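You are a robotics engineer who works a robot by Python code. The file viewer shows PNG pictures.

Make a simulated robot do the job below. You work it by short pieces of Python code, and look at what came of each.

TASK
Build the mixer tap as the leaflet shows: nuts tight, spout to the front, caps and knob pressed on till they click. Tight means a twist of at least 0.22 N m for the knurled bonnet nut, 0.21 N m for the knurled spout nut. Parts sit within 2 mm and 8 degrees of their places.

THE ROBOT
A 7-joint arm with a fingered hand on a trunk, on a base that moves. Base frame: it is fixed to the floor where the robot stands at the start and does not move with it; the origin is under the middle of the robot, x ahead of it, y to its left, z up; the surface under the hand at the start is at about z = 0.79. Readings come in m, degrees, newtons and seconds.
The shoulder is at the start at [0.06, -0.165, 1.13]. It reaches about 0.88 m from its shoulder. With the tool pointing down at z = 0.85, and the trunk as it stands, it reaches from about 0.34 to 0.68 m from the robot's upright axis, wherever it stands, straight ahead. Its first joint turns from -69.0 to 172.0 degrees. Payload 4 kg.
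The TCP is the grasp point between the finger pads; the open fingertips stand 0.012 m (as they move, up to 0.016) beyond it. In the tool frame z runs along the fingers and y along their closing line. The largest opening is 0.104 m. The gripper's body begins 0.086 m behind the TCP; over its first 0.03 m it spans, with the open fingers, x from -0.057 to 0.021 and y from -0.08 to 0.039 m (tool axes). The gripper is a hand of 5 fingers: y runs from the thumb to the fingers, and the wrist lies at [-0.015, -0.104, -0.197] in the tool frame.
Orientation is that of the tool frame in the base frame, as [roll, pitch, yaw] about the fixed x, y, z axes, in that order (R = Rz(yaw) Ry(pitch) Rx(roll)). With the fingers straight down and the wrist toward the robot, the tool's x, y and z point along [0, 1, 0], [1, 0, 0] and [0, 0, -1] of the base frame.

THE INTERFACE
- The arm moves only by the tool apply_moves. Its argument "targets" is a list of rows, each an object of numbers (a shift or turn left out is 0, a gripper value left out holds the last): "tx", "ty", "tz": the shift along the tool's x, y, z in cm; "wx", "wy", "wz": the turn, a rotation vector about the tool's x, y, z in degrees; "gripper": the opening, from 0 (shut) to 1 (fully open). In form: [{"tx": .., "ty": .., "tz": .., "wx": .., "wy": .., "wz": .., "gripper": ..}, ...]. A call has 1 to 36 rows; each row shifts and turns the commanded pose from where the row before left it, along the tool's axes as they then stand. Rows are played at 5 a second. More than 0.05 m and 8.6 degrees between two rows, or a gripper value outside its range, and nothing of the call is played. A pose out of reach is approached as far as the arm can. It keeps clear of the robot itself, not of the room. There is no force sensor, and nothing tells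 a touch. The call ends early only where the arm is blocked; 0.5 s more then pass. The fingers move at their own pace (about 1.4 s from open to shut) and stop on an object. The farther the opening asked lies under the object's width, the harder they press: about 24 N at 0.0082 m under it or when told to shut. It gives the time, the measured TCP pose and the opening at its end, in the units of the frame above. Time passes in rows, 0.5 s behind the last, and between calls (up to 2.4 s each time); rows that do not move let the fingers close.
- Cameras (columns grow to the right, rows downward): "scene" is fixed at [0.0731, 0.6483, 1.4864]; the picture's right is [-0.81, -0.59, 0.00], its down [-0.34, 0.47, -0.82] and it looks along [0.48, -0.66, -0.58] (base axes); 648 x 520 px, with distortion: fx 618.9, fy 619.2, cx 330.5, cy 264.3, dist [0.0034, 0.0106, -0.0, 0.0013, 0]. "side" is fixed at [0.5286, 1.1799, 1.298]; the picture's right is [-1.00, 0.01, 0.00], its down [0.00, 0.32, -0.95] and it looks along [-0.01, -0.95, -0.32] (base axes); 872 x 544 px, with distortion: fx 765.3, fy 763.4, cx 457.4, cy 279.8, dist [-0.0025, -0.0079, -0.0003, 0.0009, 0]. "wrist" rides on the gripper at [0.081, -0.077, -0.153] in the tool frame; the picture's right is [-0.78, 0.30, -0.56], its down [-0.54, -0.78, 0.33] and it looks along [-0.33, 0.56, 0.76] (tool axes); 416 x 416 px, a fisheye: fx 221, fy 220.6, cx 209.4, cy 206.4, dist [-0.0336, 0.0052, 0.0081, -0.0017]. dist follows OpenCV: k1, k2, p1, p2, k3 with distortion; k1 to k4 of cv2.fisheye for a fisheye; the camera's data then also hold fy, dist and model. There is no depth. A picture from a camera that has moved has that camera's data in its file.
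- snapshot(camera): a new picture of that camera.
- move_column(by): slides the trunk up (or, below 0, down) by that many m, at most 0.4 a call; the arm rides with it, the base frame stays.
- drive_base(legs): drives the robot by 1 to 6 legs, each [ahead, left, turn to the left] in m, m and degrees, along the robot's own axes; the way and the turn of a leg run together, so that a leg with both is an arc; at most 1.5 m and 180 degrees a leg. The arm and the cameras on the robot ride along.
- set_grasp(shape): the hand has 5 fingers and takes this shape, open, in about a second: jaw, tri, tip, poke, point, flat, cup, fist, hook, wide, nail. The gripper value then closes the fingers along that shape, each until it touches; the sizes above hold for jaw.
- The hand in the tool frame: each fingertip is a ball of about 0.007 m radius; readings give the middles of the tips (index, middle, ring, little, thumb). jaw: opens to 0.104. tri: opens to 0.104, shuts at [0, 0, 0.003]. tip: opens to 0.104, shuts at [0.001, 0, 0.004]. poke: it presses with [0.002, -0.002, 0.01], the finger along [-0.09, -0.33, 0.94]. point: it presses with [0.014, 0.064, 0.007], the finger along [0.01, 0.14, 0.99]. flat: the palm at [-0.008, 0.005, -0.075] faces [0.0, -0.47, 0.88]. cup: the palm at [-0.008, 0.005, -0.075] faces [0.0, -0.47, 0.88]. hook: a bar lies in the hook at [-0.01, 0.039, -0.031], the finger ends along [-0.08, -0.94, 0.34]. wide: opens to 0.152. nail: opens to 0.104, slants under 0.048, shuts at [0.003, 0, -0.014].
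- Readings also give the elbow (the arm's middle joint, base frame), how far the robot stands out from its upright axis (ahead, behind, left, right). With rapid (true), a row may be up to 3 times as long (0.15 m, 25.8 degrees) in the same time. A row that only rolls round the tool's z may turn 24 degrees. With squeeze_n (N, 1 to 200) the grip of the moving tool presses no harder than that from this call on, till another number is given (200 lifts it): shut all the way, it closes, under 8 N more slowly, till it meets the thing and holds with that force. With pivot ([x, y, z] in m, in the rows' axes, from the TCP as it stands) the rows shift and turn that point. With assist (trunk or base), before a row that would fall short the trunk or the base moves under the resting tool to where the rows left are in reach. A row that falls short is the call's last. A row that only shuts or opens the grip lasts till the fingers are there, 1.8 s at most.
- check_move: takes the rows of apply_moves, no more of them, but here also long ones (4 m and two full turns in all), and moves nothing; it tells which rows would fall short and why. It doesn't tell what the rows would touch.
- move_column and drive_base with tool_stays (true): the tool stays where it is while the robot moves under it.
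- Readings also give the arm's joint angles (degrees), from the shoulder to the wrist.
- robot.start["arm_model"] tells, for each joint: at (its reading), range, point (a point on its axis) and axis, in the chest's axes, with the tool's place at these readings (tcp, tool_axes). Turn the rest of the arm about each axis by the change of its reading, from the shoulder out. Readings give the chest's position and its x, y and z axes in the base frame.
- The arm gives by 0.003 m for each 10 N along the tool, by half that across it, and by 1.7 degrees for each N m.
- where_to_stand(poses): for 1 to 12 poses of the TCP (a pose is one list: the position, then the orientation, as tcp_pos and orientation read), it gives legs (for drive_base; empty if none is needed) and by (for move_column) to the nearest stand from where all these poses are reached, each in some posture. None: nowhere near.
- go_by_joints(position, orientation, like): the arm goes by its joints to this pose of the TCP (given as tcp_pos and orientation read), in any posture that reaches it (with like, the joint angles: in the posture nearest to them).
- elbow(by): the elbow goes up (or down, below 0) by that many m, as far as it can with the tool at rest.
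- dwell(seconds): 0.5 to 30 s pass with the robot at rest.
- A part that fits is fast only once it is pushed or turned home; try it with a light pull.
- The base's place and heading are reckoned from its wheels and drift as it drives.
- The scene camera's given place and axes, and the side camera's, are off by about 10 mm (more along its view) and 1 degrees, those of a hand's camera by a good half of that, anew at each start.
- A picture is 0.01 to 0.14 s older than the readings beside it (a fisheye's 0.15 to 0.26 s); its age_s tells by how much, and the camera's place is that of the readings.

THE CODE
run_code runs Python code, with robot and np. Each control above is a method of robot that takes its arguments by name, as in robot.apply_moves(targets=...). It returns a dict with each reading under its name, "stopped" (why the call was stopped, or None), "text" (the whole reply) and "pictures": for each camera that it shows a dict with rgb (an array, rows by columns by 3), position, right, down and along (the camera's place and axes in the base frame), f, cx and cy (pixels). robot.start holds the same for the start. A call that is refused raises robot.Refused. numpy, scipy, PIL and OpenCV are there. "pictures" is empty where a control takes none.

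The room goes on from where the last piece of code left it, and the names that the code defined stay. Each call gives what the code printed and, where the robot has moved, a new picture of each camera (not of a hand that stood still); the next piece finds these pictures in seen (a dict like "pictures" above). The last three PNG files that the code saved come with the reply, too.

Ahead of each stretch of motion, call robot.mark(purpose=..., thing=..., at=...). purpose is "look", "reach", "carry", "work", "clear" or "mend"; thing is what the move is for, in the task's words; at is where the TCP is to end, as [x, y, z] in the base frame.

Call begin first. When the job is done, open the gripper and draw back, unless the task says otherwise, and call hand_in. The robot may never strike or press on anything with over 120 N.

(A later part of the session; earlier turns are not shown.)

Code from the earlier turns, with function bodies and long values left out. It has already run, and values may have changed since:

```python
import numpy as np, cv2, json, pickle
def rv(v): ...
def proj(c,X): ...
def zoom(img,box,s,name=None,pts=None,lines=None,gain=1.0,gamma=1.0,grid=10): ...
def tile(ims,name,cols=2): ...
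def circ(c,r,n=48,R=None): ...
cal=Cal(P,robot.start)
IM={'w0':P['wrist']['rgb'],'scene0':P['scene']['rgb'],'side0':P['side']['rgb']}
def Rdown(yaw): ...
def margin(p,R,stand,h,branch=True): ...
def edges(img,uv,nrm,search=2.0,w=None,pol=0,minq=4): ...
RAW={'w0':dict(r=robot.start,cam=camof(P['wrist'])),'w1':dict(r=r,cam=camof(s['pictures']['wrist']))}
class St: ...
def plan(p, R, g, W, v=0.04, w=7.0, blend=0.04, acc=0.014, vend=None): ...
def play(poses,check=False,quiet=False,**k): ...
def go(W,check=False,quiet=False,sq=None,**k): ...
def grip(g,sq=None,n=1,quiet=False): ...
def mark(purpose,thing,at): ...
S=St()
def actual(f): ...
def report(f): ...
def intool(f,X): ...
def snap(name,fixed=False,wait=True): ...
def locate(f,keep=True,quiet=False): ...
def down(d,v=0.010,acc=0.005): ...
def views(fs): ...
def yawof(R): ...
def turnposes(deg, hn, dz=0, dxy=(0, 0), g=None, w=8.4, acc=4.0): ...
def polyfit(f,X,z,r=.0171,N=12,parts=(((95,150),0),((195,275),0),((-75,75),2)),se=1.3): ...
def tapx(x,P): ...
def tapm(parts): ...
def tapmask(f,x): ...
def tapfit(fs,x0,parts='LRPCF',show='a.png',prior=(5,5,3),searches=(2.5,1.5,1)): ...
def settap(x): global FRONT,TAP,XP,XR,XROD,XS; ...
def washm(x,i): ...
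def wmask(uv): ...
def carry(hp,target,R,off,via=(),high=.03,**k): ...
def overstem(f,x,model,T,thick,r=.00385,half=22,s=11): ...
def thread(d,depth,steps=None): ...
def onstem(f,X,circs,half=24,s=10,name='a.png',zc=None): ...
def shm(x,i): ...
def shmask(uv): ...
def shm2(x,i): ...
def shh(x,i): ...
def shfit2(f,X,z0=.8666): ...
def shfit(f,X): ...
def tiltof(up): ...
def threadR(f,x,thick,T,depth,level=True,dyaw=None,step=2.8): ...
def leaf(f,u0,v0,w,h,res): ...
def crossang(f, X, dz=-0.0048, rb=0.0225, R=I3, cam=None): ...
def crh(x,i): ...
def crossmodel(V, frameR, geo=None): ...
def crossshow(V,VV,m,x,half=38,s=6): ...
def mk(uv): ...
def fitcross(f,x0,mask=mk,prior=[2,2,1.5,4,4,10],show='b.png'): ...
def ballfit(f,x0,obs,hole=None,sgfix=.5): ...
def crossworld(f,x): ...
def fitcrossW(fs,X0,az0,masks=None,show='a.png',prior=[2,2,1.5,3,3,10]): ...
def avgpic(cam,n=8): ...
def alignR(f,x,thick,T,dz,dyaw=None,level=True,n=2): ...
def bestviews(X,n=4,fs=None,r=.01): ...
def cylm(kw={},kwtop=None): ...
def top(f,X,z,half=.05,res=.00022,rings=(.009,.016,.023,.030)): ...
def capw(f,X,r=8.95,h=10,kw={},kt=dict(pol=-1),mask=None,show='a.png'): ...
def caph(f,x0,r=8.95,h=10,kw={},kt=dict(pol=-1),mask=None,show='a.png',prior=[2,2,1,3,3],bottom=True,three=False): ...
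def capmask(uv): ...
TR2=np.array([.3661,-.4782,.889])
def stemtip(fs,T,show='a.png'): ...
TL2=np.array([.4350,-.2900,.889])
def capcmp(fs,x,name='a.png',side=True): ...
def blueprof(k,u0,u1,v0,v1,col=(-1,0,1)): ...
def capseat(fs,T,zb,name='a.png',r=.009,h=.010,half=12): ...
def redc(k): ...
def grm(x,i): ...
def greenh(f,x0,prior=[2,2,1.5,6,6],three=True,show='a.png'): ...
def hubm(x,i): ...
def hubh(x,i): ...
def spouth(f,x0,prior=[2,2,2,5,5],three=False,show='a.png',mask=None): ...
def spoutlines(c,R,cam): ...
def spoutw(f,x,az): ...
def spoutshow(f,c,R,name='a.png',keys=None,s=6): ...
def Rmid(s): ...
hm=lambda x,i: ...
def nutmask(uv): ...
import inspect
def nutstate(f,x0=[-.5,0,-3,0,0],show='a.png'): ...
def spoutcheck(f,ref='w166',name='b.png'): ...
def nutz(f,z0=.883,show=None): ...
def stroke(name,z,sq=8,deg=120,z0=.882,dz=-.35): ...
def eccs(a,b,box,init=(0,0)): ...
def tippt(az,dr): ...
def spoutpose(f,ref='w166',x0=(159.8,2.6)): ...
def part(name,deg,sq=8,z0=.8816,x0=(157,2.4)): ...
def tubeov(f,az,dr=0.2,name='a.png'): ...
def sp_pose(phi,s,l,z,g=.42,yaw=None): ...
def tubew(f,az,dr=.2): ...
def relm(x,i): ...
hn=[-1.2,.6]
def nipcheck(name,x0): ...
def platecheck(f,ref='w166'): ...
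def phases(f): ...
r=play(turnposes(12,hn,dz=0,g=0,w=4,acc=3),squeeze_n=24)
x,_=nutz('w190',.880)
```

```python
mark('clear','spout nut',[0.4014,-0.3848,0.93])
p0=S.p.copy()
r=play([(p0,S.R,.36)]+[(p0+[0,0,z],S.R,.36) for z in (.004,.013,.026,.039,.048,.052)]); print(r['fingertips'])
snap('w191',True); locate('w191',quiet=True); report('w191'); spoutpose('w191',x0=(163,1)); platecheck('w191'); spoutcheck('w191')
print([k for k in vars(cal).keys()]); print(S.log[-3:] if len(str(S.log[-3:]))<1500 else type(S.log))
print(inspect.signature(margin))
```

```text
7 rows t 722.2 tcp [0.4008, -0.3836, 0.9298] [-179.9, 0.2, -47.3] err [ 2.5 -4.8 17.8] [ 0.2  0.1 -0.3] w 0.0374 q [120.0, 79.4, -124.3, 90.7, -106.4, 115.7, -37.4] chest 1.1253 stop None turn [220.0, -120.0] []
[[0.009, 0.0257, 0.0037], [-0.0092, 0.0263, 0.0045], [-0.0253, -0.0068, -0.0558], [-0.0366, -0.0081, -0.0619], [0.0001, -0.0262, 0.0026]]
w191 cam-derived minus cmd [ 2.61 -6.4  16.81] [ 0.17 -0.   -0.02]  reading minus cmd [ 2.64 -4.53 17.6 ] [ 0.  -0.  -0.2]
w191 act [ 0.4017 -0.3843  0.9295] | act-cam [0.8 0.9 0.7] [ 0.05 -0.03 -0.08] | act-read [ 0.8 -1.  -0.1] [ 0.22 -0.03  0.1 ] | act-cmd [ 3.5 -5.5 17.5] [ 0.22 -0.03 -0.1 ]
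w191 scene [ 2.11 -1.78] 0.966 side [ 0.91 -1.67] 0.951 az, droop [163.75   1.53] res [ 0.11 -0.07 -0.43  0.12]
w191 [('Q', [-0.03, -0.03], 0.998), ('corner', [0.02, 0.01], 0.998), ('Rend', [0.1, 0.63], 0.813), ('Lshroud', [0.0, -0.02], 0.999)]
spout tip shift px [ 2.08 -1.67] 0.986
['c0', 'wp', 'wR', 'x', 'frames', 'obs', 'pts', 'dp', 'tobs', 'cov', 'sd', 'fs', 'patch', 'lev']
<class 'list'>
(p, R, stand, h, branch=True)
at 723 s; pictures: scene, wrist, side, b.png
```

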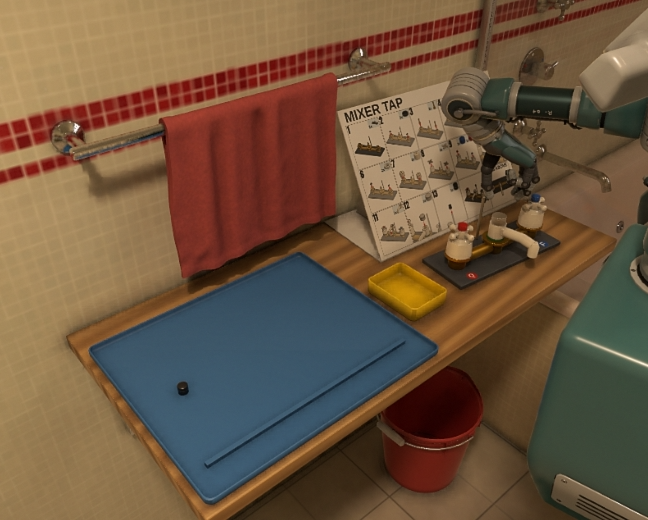

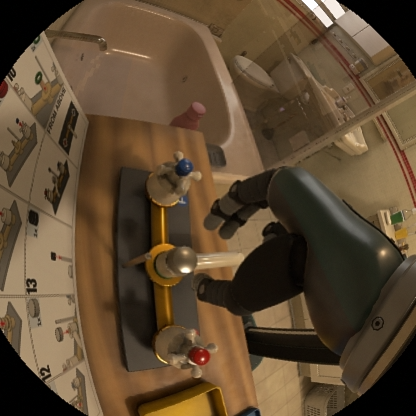

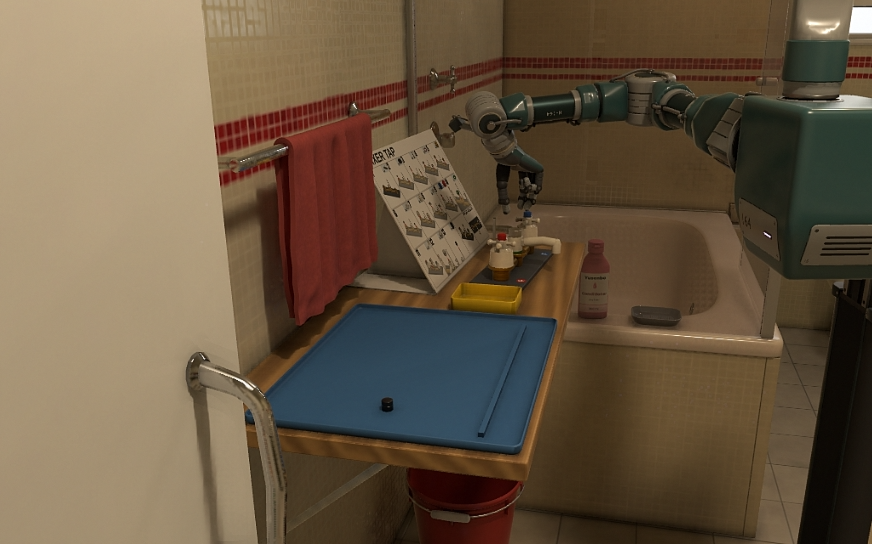

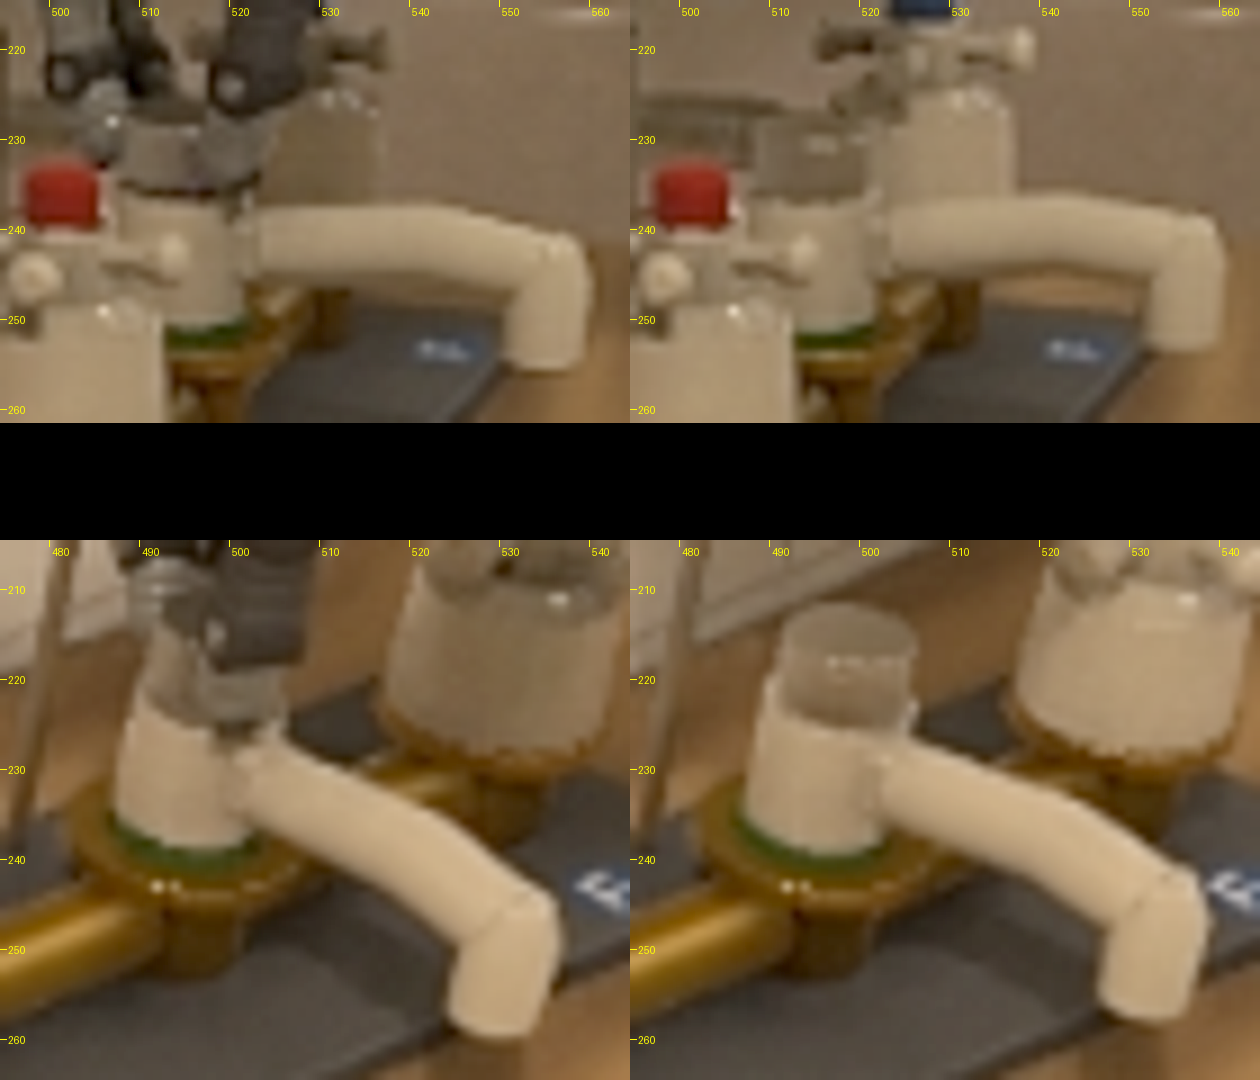

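```python
def tubefit(f,az0,smin=.026,smax=.072,dr=.2,show=True,box=None):
    cam=cal.cam(f); x=np.array([az0,8.3]); C=np.array([.4007,-.3842,.8661])
    def lines(x):
        R=rv([0,0,x[0]])@rv([0,dr,0]); ss=np.arange(smin,smax,.001)
        ax=np.array([C+R@[s,0,np.interp(s,[.016,.035,.05,.065,.08,.088],[-.0105,-.0082,-.006,-.005,-.0075,-.009])] for s in ss])
        n=np.cross(R[:,0],ax-cam['pos']); n/=np.linalg.norm(n,axis=1)[:,None]
        return [proj(cam,ax+sg*n*x[1]*1e-3) for sg in (1,-1)],proj(cam,ax)
    for se in (3,2,1.2):
        L,c=lines(x); uv=np.concatenate(L); nr=uv-np.concatenate([c,c]); nr/=np.linalg.norm(nr,axis=1)[:,None]
        d,q,ok=edges(IM[f],uv,nr,se,None,0,3)
        J=np.stack([((np.concatenate(lines(x+e)[0])-uv)*nr).sum(1)/.1 for e in ([.1,0],[0,.1])],1); w=ok*1.
        for it in range(5):
            s=np.linalg.lstsq(J*w[:,None],np.nan_to_num(d)*w,rcond=None)[0]; e=np.nan_to_num(d)-J@s; w=ok/np.sqrt(1+(e/.4)**2)
        x=x+s
    print(f,'az, r',x.round(2),'n',ok.sum(),'rms',np.median(np.abs(e[ok])).round(2))
    L,c=lines(x); u=np.round(c.mean(0)); return x,zoom(IM[f],(u[0]-50,u[1]-35,u[0]+50,u[1]+35),8,gamma=.65,lines=L)
ims=[]
for f,az,dr in [('w191',163.7,.2),('w181',141.2,.2),('w183',171,.2),('w166',159.8,2.6),('w168',159.8,2.6),('w185',162,.2)]:
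    x,im=tubefit(f,az,dr=dr); ims.append(im)
tile(ims,'a.png',2)
print('front from the two seats',np.degrees(np.arctan2(*(np.array(TL2[:2])-np.array(TR2[:2]))[::-1]))+90)
```

```text
w191 az, r [161.94   9.22] n 78 rms 0.13
w181 az, r [138.97   8.52] n 79 rms 0.29
w183 az, r [170.16   8.37] n 74 rms 0.27
w166 az, r [157.8   9.3] n 75 rms 0.23
w168 az, r [157.73   9.27] n 75 rms 0.22
w185 az, r [160.94   9.24] n 90 rms 0.21
front from the two seats 159.8923270124492
at 723 s; pictures: a.png
```

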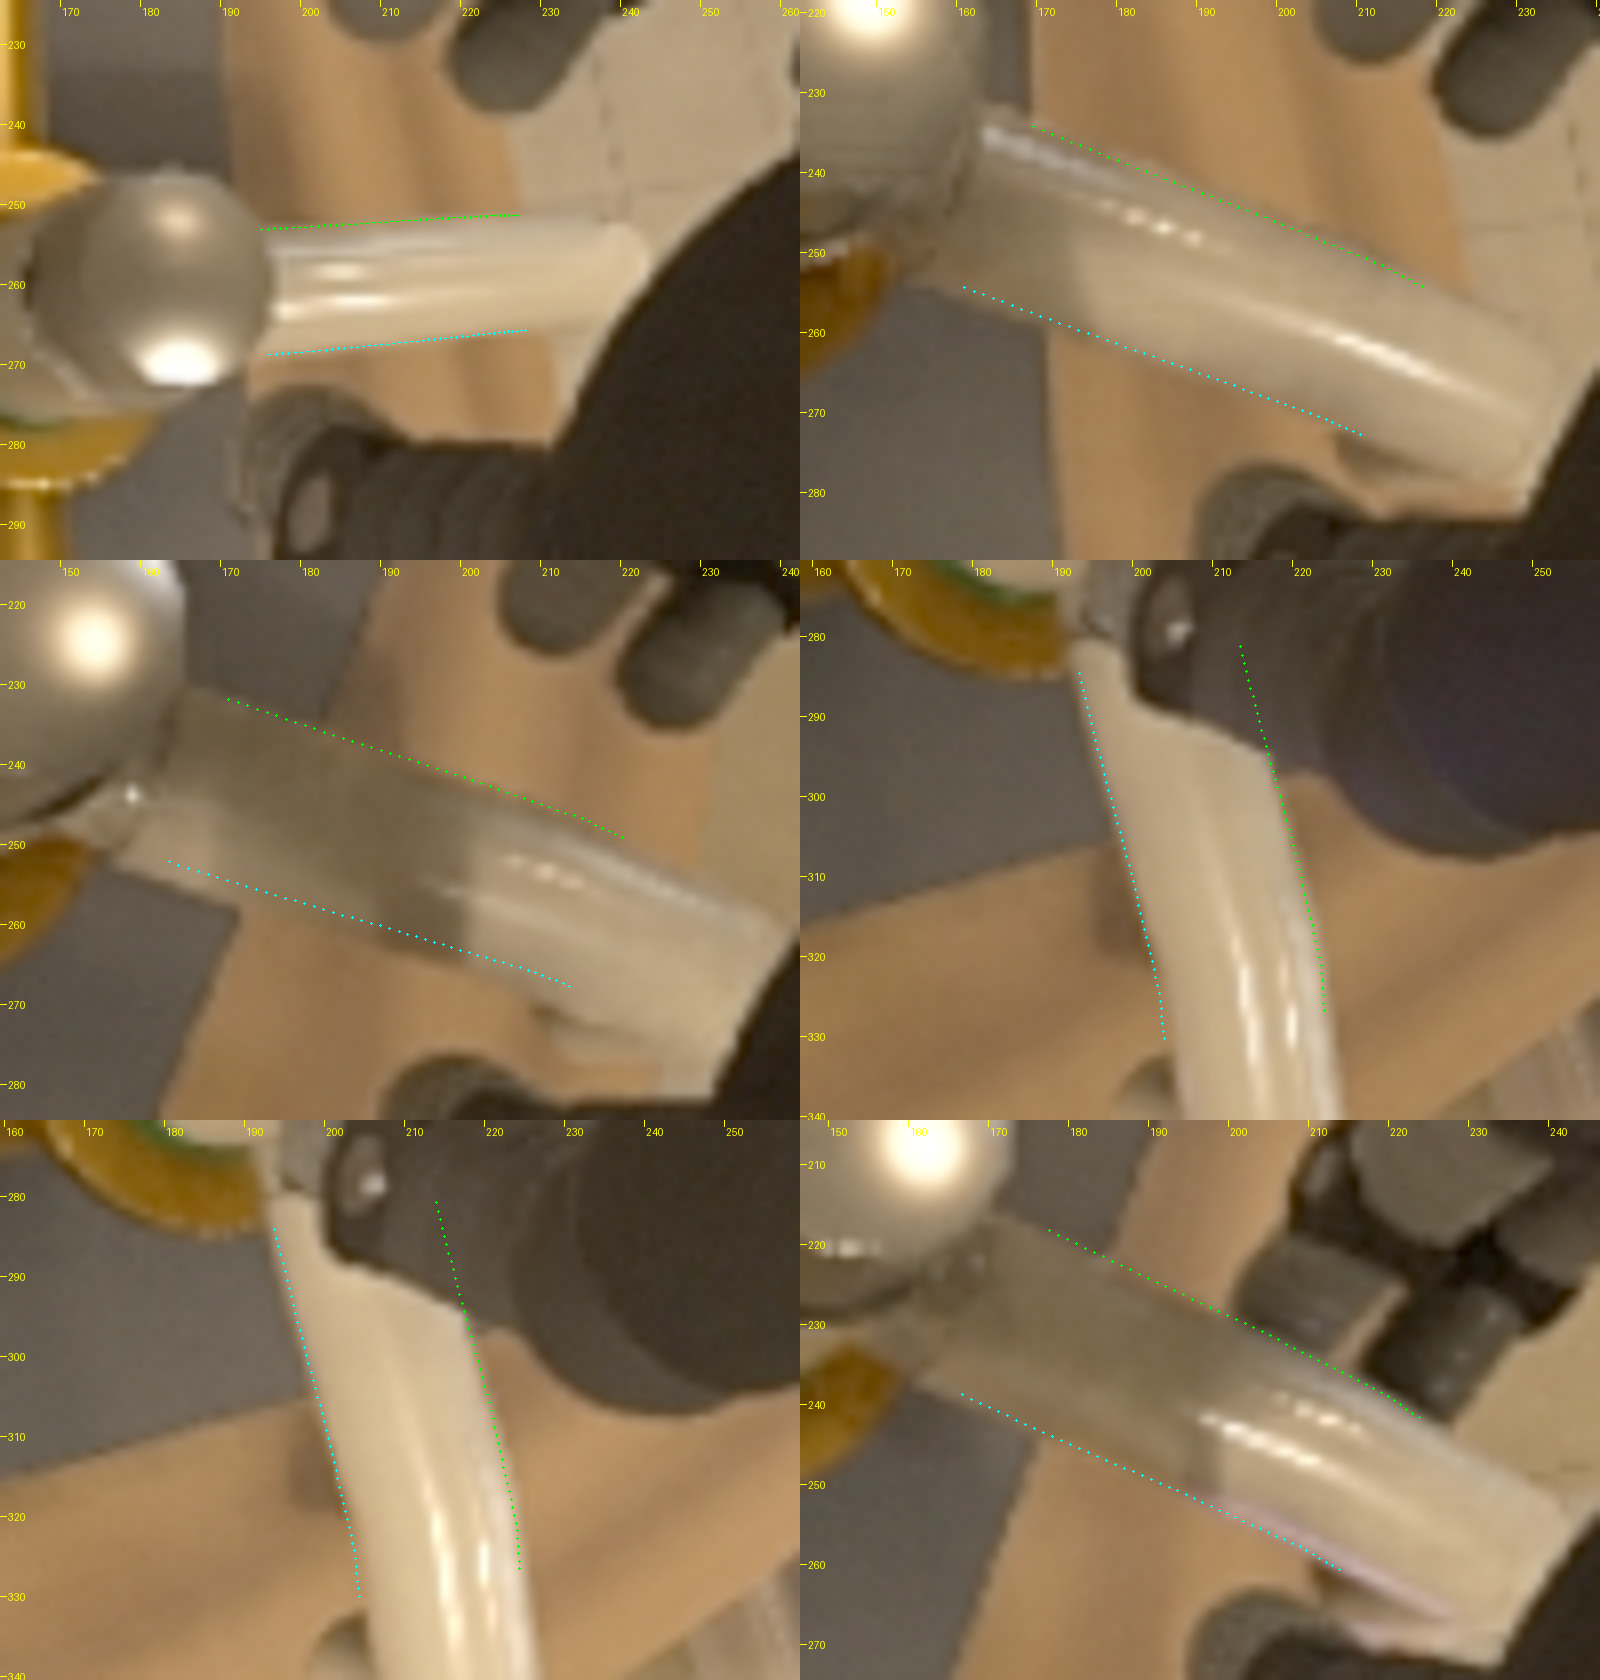

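```python
for k in RAW:
    if k[0]=='w' and k[1:].isdigit() and int(k[1:])>=135 and 'cmd' in RAW[k] and RAW[k]['cmd'][0][1]>-.2:
        pa,Ra=actual(k); print(k,pa.round(4),round(yawof(RAW[k]['cmd'][1])),((pa-RAW[k]['cmd'][0])*1e3).round(1),RAW[k]['r']['joint angles'] if 'joint angles' in RAW[k]['r'] else '')
print(list(S.r.keys()))
for y in range(0,131,15):
    print(y,'mat',margin(np.array([.6233,.2459,.806]),Rdown(y),(0.0167,0.164,0),1.128),'| rod',margin(np.array([.4443,-.40,.906]),Rdown(y),(0.0167,0.164,0),1.128))
P=np.array([v for k,v in cal.pts.items()]) if isinstance(cal.pts,dict) else cal.pts
print(len(P), list(cal.pts.keys())[:80] if isinstance(cal.pts,dict) else '')
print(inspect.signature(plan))
```

```text
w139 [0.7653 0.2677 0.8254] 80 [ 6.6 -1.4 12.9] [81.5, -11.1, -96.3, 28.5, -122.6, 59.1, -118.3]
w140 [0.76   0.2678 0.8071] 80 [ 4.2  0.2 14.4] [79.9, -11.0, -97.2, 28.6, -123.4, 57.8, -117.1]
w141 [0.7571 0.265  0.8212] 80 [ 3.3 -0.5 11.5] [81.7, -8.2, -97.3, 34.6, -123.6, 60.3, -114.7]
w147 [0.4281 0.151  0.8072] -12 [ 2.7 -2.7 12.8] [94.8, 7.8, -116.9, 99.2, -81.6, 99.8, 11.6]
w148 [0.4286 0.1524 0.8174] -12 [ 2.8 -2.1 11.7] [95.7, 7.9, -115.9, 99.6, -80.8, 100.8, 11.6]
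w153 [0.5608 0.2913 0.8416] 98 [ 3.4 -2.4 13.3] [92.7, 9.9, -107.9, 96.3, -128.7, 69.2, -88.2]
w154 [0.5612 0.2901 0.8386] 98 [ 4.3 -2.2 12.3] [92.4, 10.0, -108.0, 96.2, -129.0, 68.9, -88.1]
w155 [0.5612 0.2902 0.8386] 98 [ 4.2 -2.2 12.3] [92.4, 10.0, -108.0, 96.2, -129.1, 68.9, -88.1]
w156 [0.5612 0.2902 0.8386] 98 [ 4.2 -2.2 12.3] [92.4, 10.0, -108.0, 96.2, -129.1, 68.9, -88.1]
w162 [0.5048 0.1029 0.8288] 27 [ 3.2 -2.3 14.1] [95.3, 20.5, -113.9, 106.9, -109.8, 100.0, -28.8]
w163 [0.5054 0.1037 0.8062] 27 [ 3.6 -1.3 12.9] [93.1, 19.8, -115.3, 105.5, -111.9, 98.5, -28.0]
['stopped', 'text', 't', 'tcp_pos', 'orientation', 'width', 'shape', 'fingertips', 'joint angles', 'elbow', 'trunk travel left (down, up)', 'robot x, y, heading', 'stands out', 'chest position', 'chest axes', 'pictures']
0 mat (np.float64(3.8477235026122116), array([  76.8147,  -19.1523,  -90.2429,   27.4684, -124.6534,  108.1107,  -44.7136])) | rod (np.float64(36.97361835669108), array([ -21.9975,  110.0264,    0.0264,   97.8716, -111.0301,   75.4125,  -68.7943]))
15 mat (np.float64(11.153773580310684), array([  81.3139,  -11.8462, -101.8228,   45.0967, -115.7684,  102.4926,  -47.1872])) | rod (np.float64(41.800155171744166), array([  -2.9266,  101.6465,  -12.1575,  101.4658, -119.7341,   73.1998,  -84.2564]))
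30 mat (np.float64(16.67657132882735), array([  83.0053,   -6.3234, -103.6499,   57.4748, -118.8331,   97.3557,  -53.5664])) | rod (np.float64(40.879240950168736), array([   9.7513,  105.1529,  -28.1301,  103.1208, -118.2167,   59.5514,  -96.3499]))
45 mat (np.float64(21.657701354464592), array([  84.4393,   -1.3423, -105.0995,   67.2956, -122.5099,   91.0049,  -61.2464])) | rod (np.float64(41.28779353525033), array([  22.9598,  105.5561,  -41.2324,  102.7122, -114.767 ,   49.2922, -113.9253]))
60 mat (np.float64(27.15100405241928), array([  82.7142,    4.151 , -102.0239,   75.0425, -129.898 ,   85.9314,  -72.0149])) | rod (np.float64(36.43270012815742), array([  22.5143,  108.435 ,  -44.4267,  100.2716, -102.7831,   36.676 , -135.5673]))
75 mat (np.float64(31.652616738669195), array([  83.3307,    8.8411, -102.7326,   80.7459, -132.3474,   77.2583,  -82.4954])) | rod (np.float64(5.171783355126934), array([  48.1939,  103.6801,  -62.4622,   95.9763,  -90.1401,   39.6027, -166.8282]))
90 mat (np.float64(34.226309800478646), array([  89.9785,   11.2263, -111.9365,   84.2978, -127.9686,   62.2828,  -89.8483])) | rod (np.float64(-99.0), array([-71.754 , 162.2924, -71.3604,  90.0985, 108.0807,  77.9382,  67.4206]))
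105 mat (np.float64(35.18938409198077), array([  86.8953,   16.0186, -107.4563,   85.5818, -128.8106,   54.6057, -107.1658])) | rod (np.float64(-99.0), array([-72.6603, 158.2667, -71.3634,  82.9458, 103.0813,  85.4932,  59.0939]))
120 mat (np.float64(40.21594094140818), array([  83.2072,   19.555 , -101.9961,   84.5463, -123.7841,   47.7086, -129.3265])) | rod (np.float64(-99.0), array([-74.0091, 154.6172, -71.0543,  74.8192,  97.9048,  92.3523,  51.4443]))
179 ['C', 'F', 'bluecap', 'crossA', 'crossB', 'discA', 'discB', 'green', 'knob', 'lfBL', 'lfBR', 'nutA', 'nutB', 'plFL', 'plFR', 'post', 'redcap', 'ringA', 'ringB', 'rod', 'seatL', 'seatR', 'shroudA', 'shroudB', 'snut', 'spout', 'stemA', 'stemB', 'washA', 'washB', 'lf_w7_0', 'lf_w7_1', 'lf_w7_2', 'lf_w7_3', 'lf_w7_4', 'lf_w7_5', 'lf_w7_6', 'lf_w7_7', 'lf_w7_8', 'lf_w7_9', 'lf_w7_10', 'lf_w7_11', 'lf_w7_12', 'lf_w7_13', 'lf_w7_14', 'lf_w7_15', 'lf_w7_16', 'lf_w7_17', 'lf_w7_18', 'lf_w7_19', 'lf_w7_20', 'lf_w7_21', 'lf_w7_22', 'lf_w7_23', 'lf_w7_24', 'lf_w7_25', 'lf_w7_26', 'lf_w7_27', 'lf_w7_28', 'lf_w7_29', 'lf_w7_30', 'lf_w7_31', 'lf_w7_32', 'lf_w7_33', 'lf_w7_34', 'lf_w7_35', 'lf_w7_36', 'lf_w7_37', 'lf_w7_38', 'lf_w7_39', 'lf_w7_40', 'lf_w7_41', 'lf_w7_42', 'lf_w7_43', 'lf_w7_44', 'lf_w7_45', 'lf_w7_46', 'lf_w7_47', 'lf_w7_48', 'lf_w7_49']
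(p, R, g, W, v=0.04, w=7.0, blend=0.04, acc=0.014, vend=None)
at 723 s; pictures: none, as the robot has not moved
```

```python
LF=np.array([v for k,v in cal.pts.items() if k.startswith('lf')]); c0=LF.mean(0); U_,s_,Vt=np.linalg.svd(LF-c0); nrm=Vt[2]*np.sign(Vt[2][2]); print('leaflet',c0,nrm,s_, LF.min(0),LF.max(0))
hp=np.array([[x,y,z] for x in(-.058,.024) for y in(-.068,.074) for z in(-.129,-.03)]+[[.081+a,-.077+b,-.153+c] for a in(-.03,.03) for b in(-.03,.03) for c in(-.03,.03)])
for y in (-45,-20,0,25,40,55):
    X=np.array([.4443,-.40,.900])+hp@Rdown(y).T; d=(X-c0)@nrm; print(y,'hand',d[:8].min().round(3),'camera',d[8:].min().round(3))
# knob on the mat, from the fixed cameras
XK=np.array([.6233,.2459,.8075])
ims=[]
for im,c in views(['scenew191','sidew191']):
    u=np.round(proj(c,XK-[0,0,.006])); ims.append(zoom(im,(u[0]-14,u[1]-14,u[0]+14,u[1]+14),20,gamma=.5,lines=[proj(c,circ(XK,.008,30)),proj(c,circ(XK-[0,0,.0134],.008,30))]))
tile(ims,'a.png',2)
OFFM=np.array([3.8,-4.5,17.2])*1e-3
Rk=Rdown(55)
W=[(np.array([.43,-.25,.93]),Rdown(-25),.3),(np.array([.575,.15,.885]),Rdown(45),.26),(XK+[0,0,.04]-OFFM,Rk,.26),(XK+[0,0,.021]-OFFM,Rk,.26)]
Pk=plan(S.p,S.R,S.g,W); print(len(Pk))
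for p,R,g in Pk: print(p.round(3),round(yawof(R)),round(g,2))
```

```text
leaflet [ 0.5602 -0.4486  0.9037] [-0.8275  0.2589  0.4981] [1.3355 0.7358 0.0045] [ 0.4405 -0.6386  0.7945] [ 0.6435 -0.2244  1.0204]
-45 hand 0.076 camera 0.04
-20 hand 0.098 camera 0.067
0 hand 0.083 camera 0.088
25 hand 0.063 camera 0.124
40 hand 0.056 camera 0.15
55 hand 0.054 camera 0.178
26
[ 0.4   -0.373  0.913] -46 0.36
[ 0.404 -0.357  0.915] -43 0.35
[ 0.41  -0.332  0.919] -39 0.34
[ 0.417 -0.304  0.922] -34 0.33
[ 0.423 -0.277  0.926] -30 0.31
[ 0.431 -0.249  0.928] -25 0.3
[ 0.44  -0.222  0.927] -20 0.3
[ 0.45  -0.195  0.924] -15 0.29
[ 0.46  -0.168  0.921] -11 0.29
[ 0.47  -0.141  0.918] -6 0.29
[ 0.479 -0.114  0.915] -1 0.29
[ 0.489 -0.087  0.912] 4 0.28
[ 0.499 -0.06   0.909] 8 0.28
[ 0.509 -0.033  0.906] 13 0.28
[ 0.518 -0.006  0.903] 18 0.28
[0.528 0.021 0.9  ] 22 0.27
[0.538 0.048 0.896] 27 0.27
[0.548 0.075 0.893] 32 0.27
[0.558 0.102 0.89 ] 37 0.26
[0.567 0.129 0.887] 41 0.26
[0.578 0.157 0.879] 45 0.26
[0.591 0.186 0.865] 49 0.26
[0.604 0.215 0.849] 51 0.26
[0.616 0.242 0.835] 54 0.26
[0.619 0.25  0.82 ] 55 0.26
[0.619 0.25  0.811] 55 0.26
at 723 s; pictures: a.png
```

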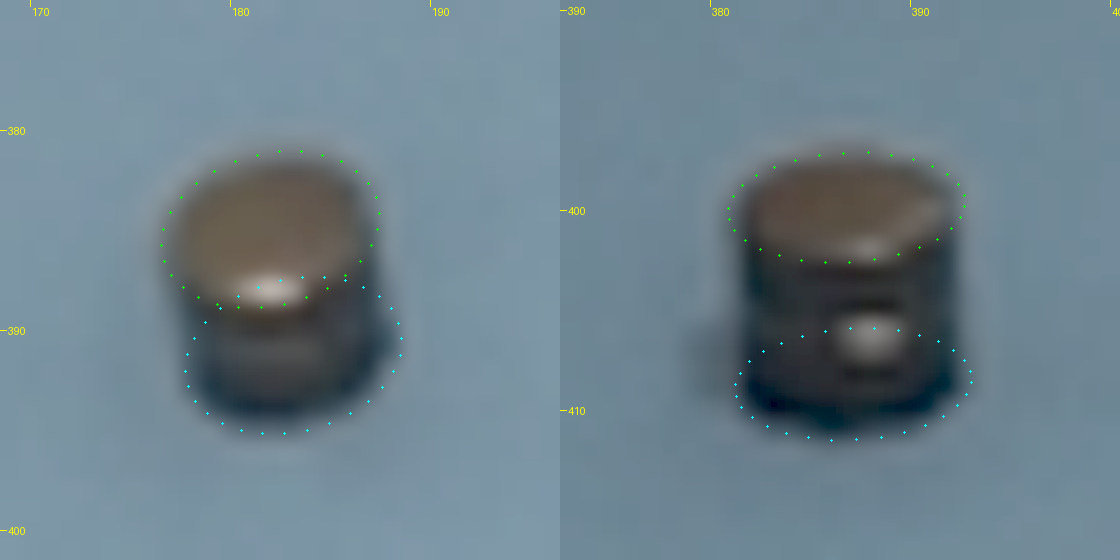

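```python
Rk=Rdown(50)
W=[(np.array([.43,-.25,.922]),Rdown(-26),.3),(np.array([.578,.15,.88]),Rdown(41),.26),(XK+[0,0,.04]-OFFM,Rk,.26),(XK+[0,0,.021]-OFFM,Rk,.26)]
go(W,check=True)
mark('reach','knob',XK+[0,0,-.001])
r=go(W)
snap('w192',True); locate('w192'); report('w192')
Xk=capw('w192',XK,r=7.8,h=13.4,kw={},kt=dict(pol=0)); print('in tool',intool('w192',Xk)*1e3)
```

```text
check: every row is in reach
fingertips at the last pose, as now bent (base frame): [[0.649, 0.235, 0.825], [0.638, 0.221, 0.825], [0.602, 0.23, 0.885], [0.594, 0.223, 0.891], [0.604, 0.262, 0.826]]
26 rows t 728.4 tcp [0.6247, 0.2459, 0.8283] [-179.9, 0.0, 49.8] err [ 5.2 -4.5 17. ] [ 0.1  0.1 -0.2] w 0.0279 q [94.8, -1.5, -115.0, 72.8, -111.7, 83.9, -60.4] chest 1.1263 stop None turn [50.0, -80.0] []
w192 cam-derived minus cmd [ 4.16 -4.46 18.  ] [ 0.2   0.09 -0.16]  reading minus cmd [ 4.8 -4.8 17.4] [ 0.14  0.01 -0.2 ]
w192 too few marks 0
w192 act [0.624  0.2458 0.829 ] | act-cam [ 0.3 -0.2 -0.3] [0. 0. 0.] | act-read [-0.3  0.2  0.3] [0.06 0.08 0.04] | act-cmd [ 4.5 -4.6 17.7] [ 0.2   0.09 -0.16]
cap [624.03 245.89 807.46] [0.13 0.2  0.28] 0.33 [(0, 0, 23, -0.12), (0, 1, 19, 0.03), (0, 2, 22, -0.31), (0, 3, 5, 0.47), (0, 4, 3, -0.6)]
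in tool [ 0.0912  0.0384 21.5352]
at 729 s; pictures: scene, wrist, side, a.png
```

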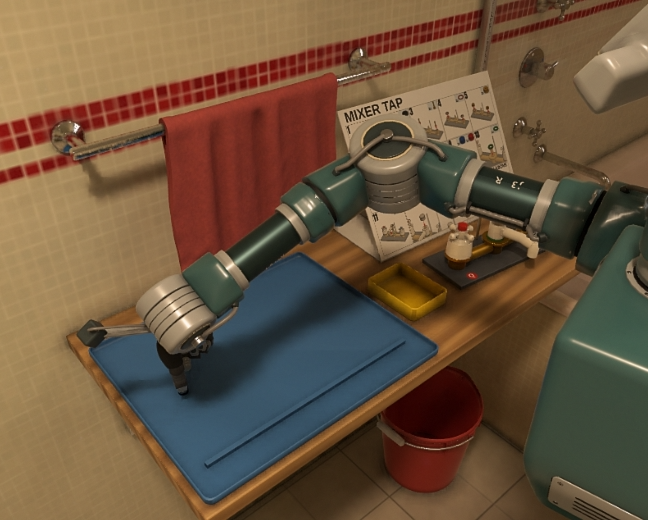

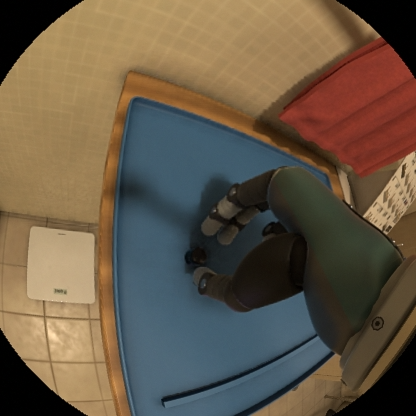

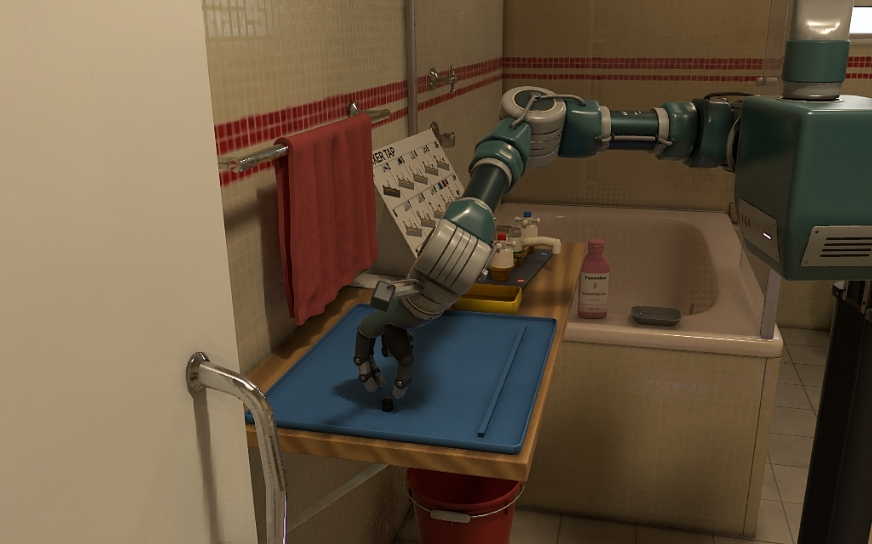

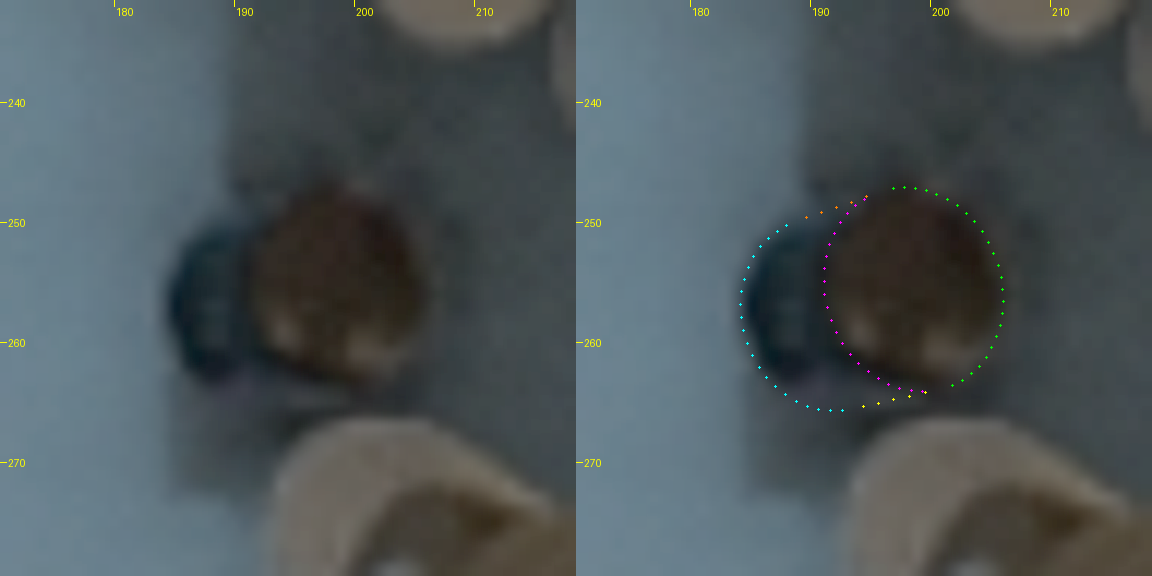

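```python
down([.7,-1.1,21.9]); r=grip(0,sq=8,n=3); print(r['fingertips'])
snap('w193',True); locate('w193',quiet=True); report('w193')
tile([zoom(IM['w193'],(180,225,240,285),10,gamma=.45),zoom(IM['sidew193'],(367,380,407,420),15,gamma=.5)],'a.png',2)
```

```text
4 rows t 730.6 tcp [0.6228, 0.2463, 0.807] [-179.9, -0.1, 49.8] err [ 3.7 -5.3 17.6] [ 0.1  0.  -0.2] w 0.0279 q [90.5, -1.2, -113.0, 71.4, -116.2, 84.6, -60.6] chest 1.1256 stop None turn [50.0, -80.0] []
3 rows t 732.3 tcp [0.6228, 0.2463, 0.8071] [-179.9, -0.1, 49.8] err [ 3.7 -5.3 17.7] [ 0.1  0.  -0.2] w 0.0079 q [90.5, -1.2, -112.9, 71.4, -116.2, 84.6, -60.6] chest 1.1256 stop None turn [50.0, -80.0] []
[[0.0093, 0.0084, 0.0039], [-0.0076, 0.01, 0.0038], [-0.025, -0.0073, -0.0599], [-0.0356, -0.0079, -0.0658], [0.0001, -0.0136, 0.0026]]
w193 cam-derived minus cmd [ 5.11 -5.67 18.5 ] [0.2  0.01 0.02]  reading minus cmd [ 3.69 -5.34 17.6 ] [ 0.14  0.01 -0.2 ]
w193 too few marks 0
w193 act [0.6235 0.2461 0.8075] | act-cam [-0.7  0.2 -0.5] [0. 0. 0.] | act-read [ 0.7 -0.2  0.5] [0.06 0.   0.22] | act-cmd [ 4.4 -5.5 18.1] [0.2  0.01 0.02]
at 733 s; pictures: scene, wrist, side, a.png
```

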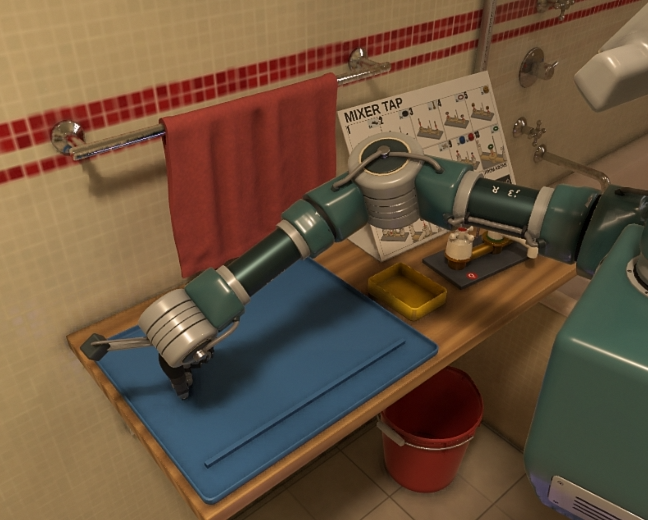

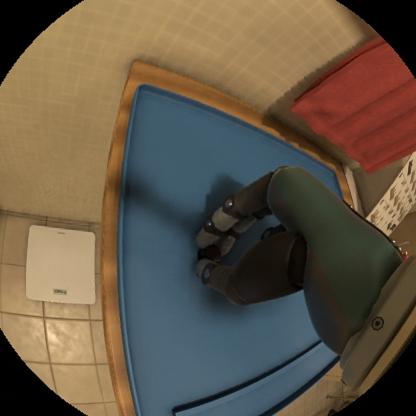

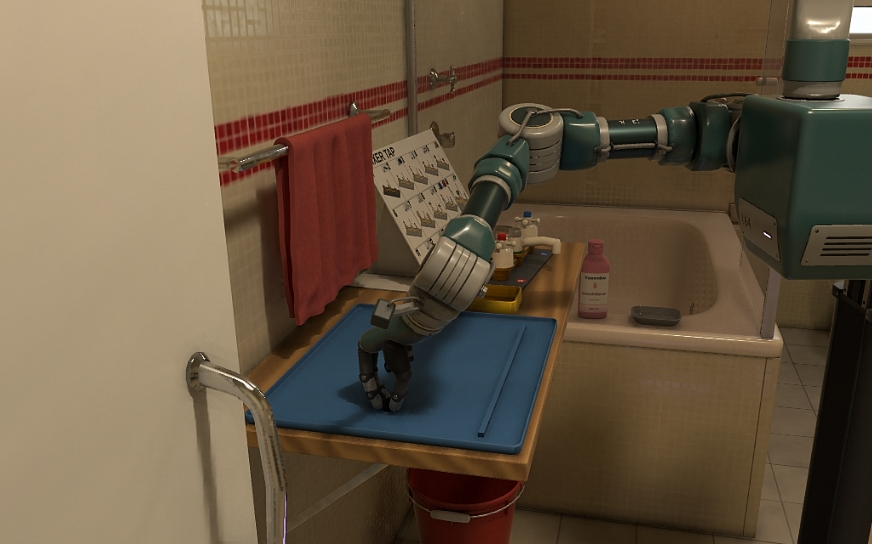

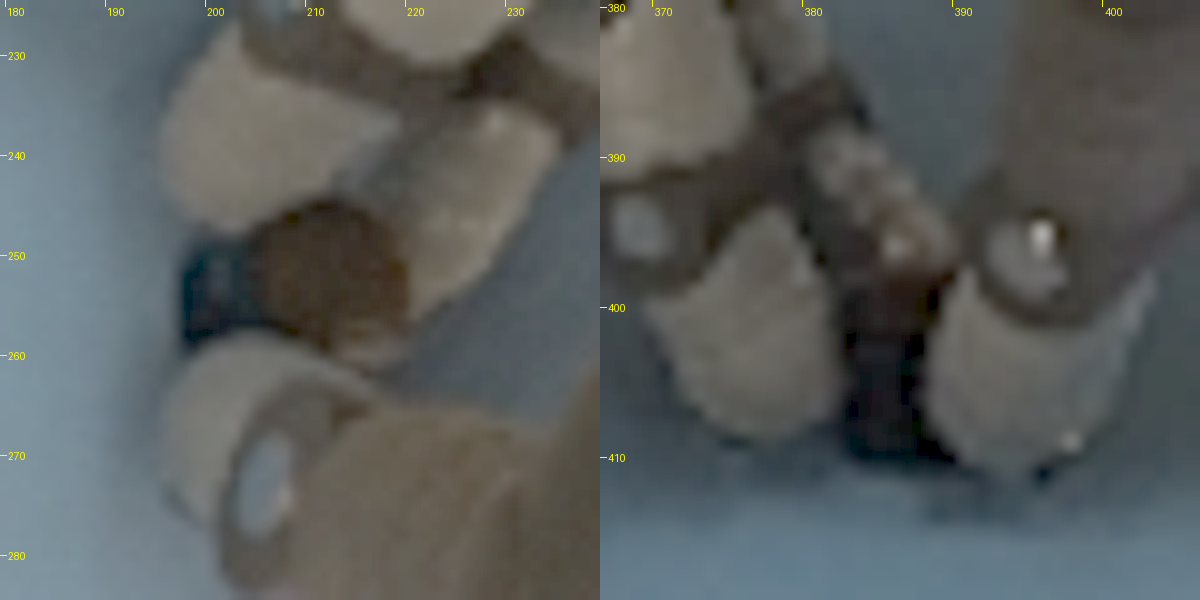

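```python
def knobmask(uv):
    P1=np.array([(190,228),(220,228),(219,238),(211,243),(207,246),(203,248),(198,246.5),(194,241)],np.float32)
    P2=np.array([(193,264),(198,259.5),(204,257.5),(209,258.5),(213,261.5),(218,264),(230,265),(230,290),(190,290)],np.float32)
    return np.array([cv2.pointPolygonTest(P1,(float(u[0]),float(u[1])),True)<-.7 and cv2.pointPolygonTest(P2,(float(u[0]),float(u[1])),True)<-.7 for u in uv])
for rr in (7.0,7.3,7.6):
    xk,mk=caph('w193',[-.3,0,0,0,0],r=rr,h=13.4,mask=knobmask,prior=[1.5,1.5,.5,1,1],kw={},kt=dict(pol=0))
xk,mk=caph('w193',[-.3,0,0,0,0],r=7.3,h=13.4,mask=knobmask,prior=[1.5,1.5,.5,1,1],kw={},kt=dict(pol=0))
```

```text
held [-0.51 -0.15 -0.2   0.01  1.82] [0.51 0.44 0.79 1.25 2.21] 0.36 [(0, 0, 22, 0.09), (0, 1, 8, -0.08), (0, 2, 11, 0.15)]
held [-0.23 -1.06 -1.55  0.28  1.86] [0.99 0.91 1.72 1.4  2.3 ] 0.32 [(0, 0, 24, 0.05), (0, 1, 8, -0.18), (0, 2, 12, 0.16)]
held [-1.19 -0.56  0.06  0.28  1.66] [0.48 0.38 0.63 1.39 2.32] 0.33 [(0, 0, 25, 0.01), (0, 1, 6, -0.49), (0, 2, 12, 0.02)]
held [-0.23 -1.06 -1.55  0.28  1.86] [0.99 0.91 1.72 1.4  2.3 ] 0.32 [(0, 0, 24, 0.05), (0, 1, 8, -0.18), (0, 2, 12, 0.16)]
at 733 s; pictures: a.png
```

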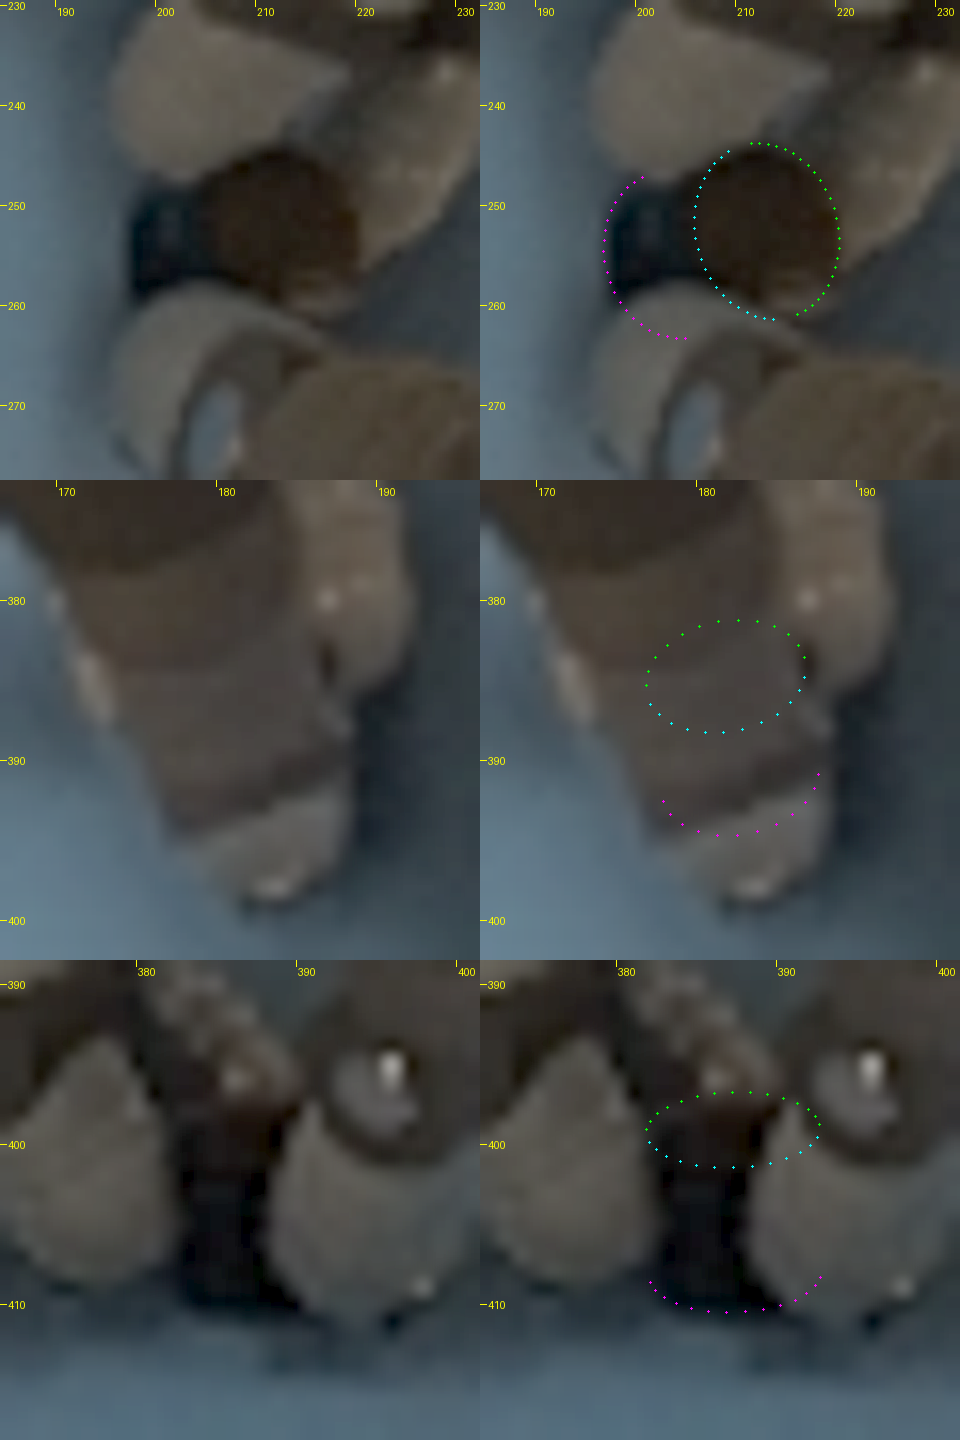

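```python
XROD=np.array([.4443,-.4000,.9015]); Rr=Rdown(25); OFFR=np.array([3.8,-5.6,17.8])*1e-3
tgt=XROD+[0,0,.005]-Rr@np.array([-.5,-.15,13.2])*1e-3-OFFR
W=[(S.p+[0,0,.035],S.R),(np.array([.575,.08,.90]),Rdown(43)),(np.array([.465,-.27,.935]),Rdown(29)),(tgt+[0,0,.026],Rr),(tgt,)]
go(W,check=True)
mark('carry','knob',tgt+OFFR-[0,0,.011])
r=go(W); print(r['fingertips'])
snap('w194',True); locate('w194'); report('w194')
xk,mk=caph('w194',[-.5,-.15,-.2,0,0],r=7.0,h=13.4,mask=knobmask,prior=[1,1,.3,1.5,1.5],kw={},kt=dict(pol=0),show='b.png')
B=overstem('w194',xk,mk,XROD,.0134,r=.003)
```

```text
check: every row is in reach
fingertips at the last pose, as now bent (base frame): [[0.456, -0.403, 0.917], [0.442, -0.412, 0.917], [0.42, -0.404, 0.985], [0.409, -0.408, 0.99], [0.439, -0.387, 0.918]]
22 rows t 738.2 tcp [0.4449, -0.3986, 0.9212] [179.9, 0.1, 25.1] err [ 3.9 -4.3 19.3] [-0.1  0.   0.1] w 0.0071 q [116.8, 95.2, -115.4, 104.5, -128.0, 82.4, -103.5] chest 1.1232 stop None turn [300.0, -50.0] []
[[0.0093, 0.0084, 0.0039], [-0.0096, 0.01, 0.0031], [-0.0246, -0.0044, -0.0659], [-0.0375, -0.0048, -0.0712], [0.0001, -0.0136, 0.0026]]
w194 cam-derived minus cmd [ 4.68 -4.98 17.88] [ 0.01 -0.01  0.1 ]  reading minus cmd [ 3.68 -4.28 19.3 ] [-0.13  0.05  0.1 ]
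w194 marks 110 rms 0.057 dp [-0.47  0.55 -0.07  0.03  0.14 -0.04]
w194 act [ 0.4447 -0.3984  0.9204] | act-cam [-1.   0.9  0.6] [ 0.03  0.14 -0.04] | act-read [ 0.   0.2 -0.8] [ 0.16  0.07 -0.04] | act-cmd [ 3.7 -4.1 18.5] [0.03 0.12 0.06]
held [ 0.43 -0.38 -0.19  0.96 -4.89] [0.27 0.26 0.4  2.54 1.72] 0.39 [(0, 0, 11, 0.15), (0, 1, 11, 0.02), (0, 2, 11, -0.03)]
hole bottom - stem top [-0.497   1.8465  5.7633] axis [0.0865 0.0205 0.996 ]
at 739 s; pictures: scene, wrist, side, b.png, a.png
```

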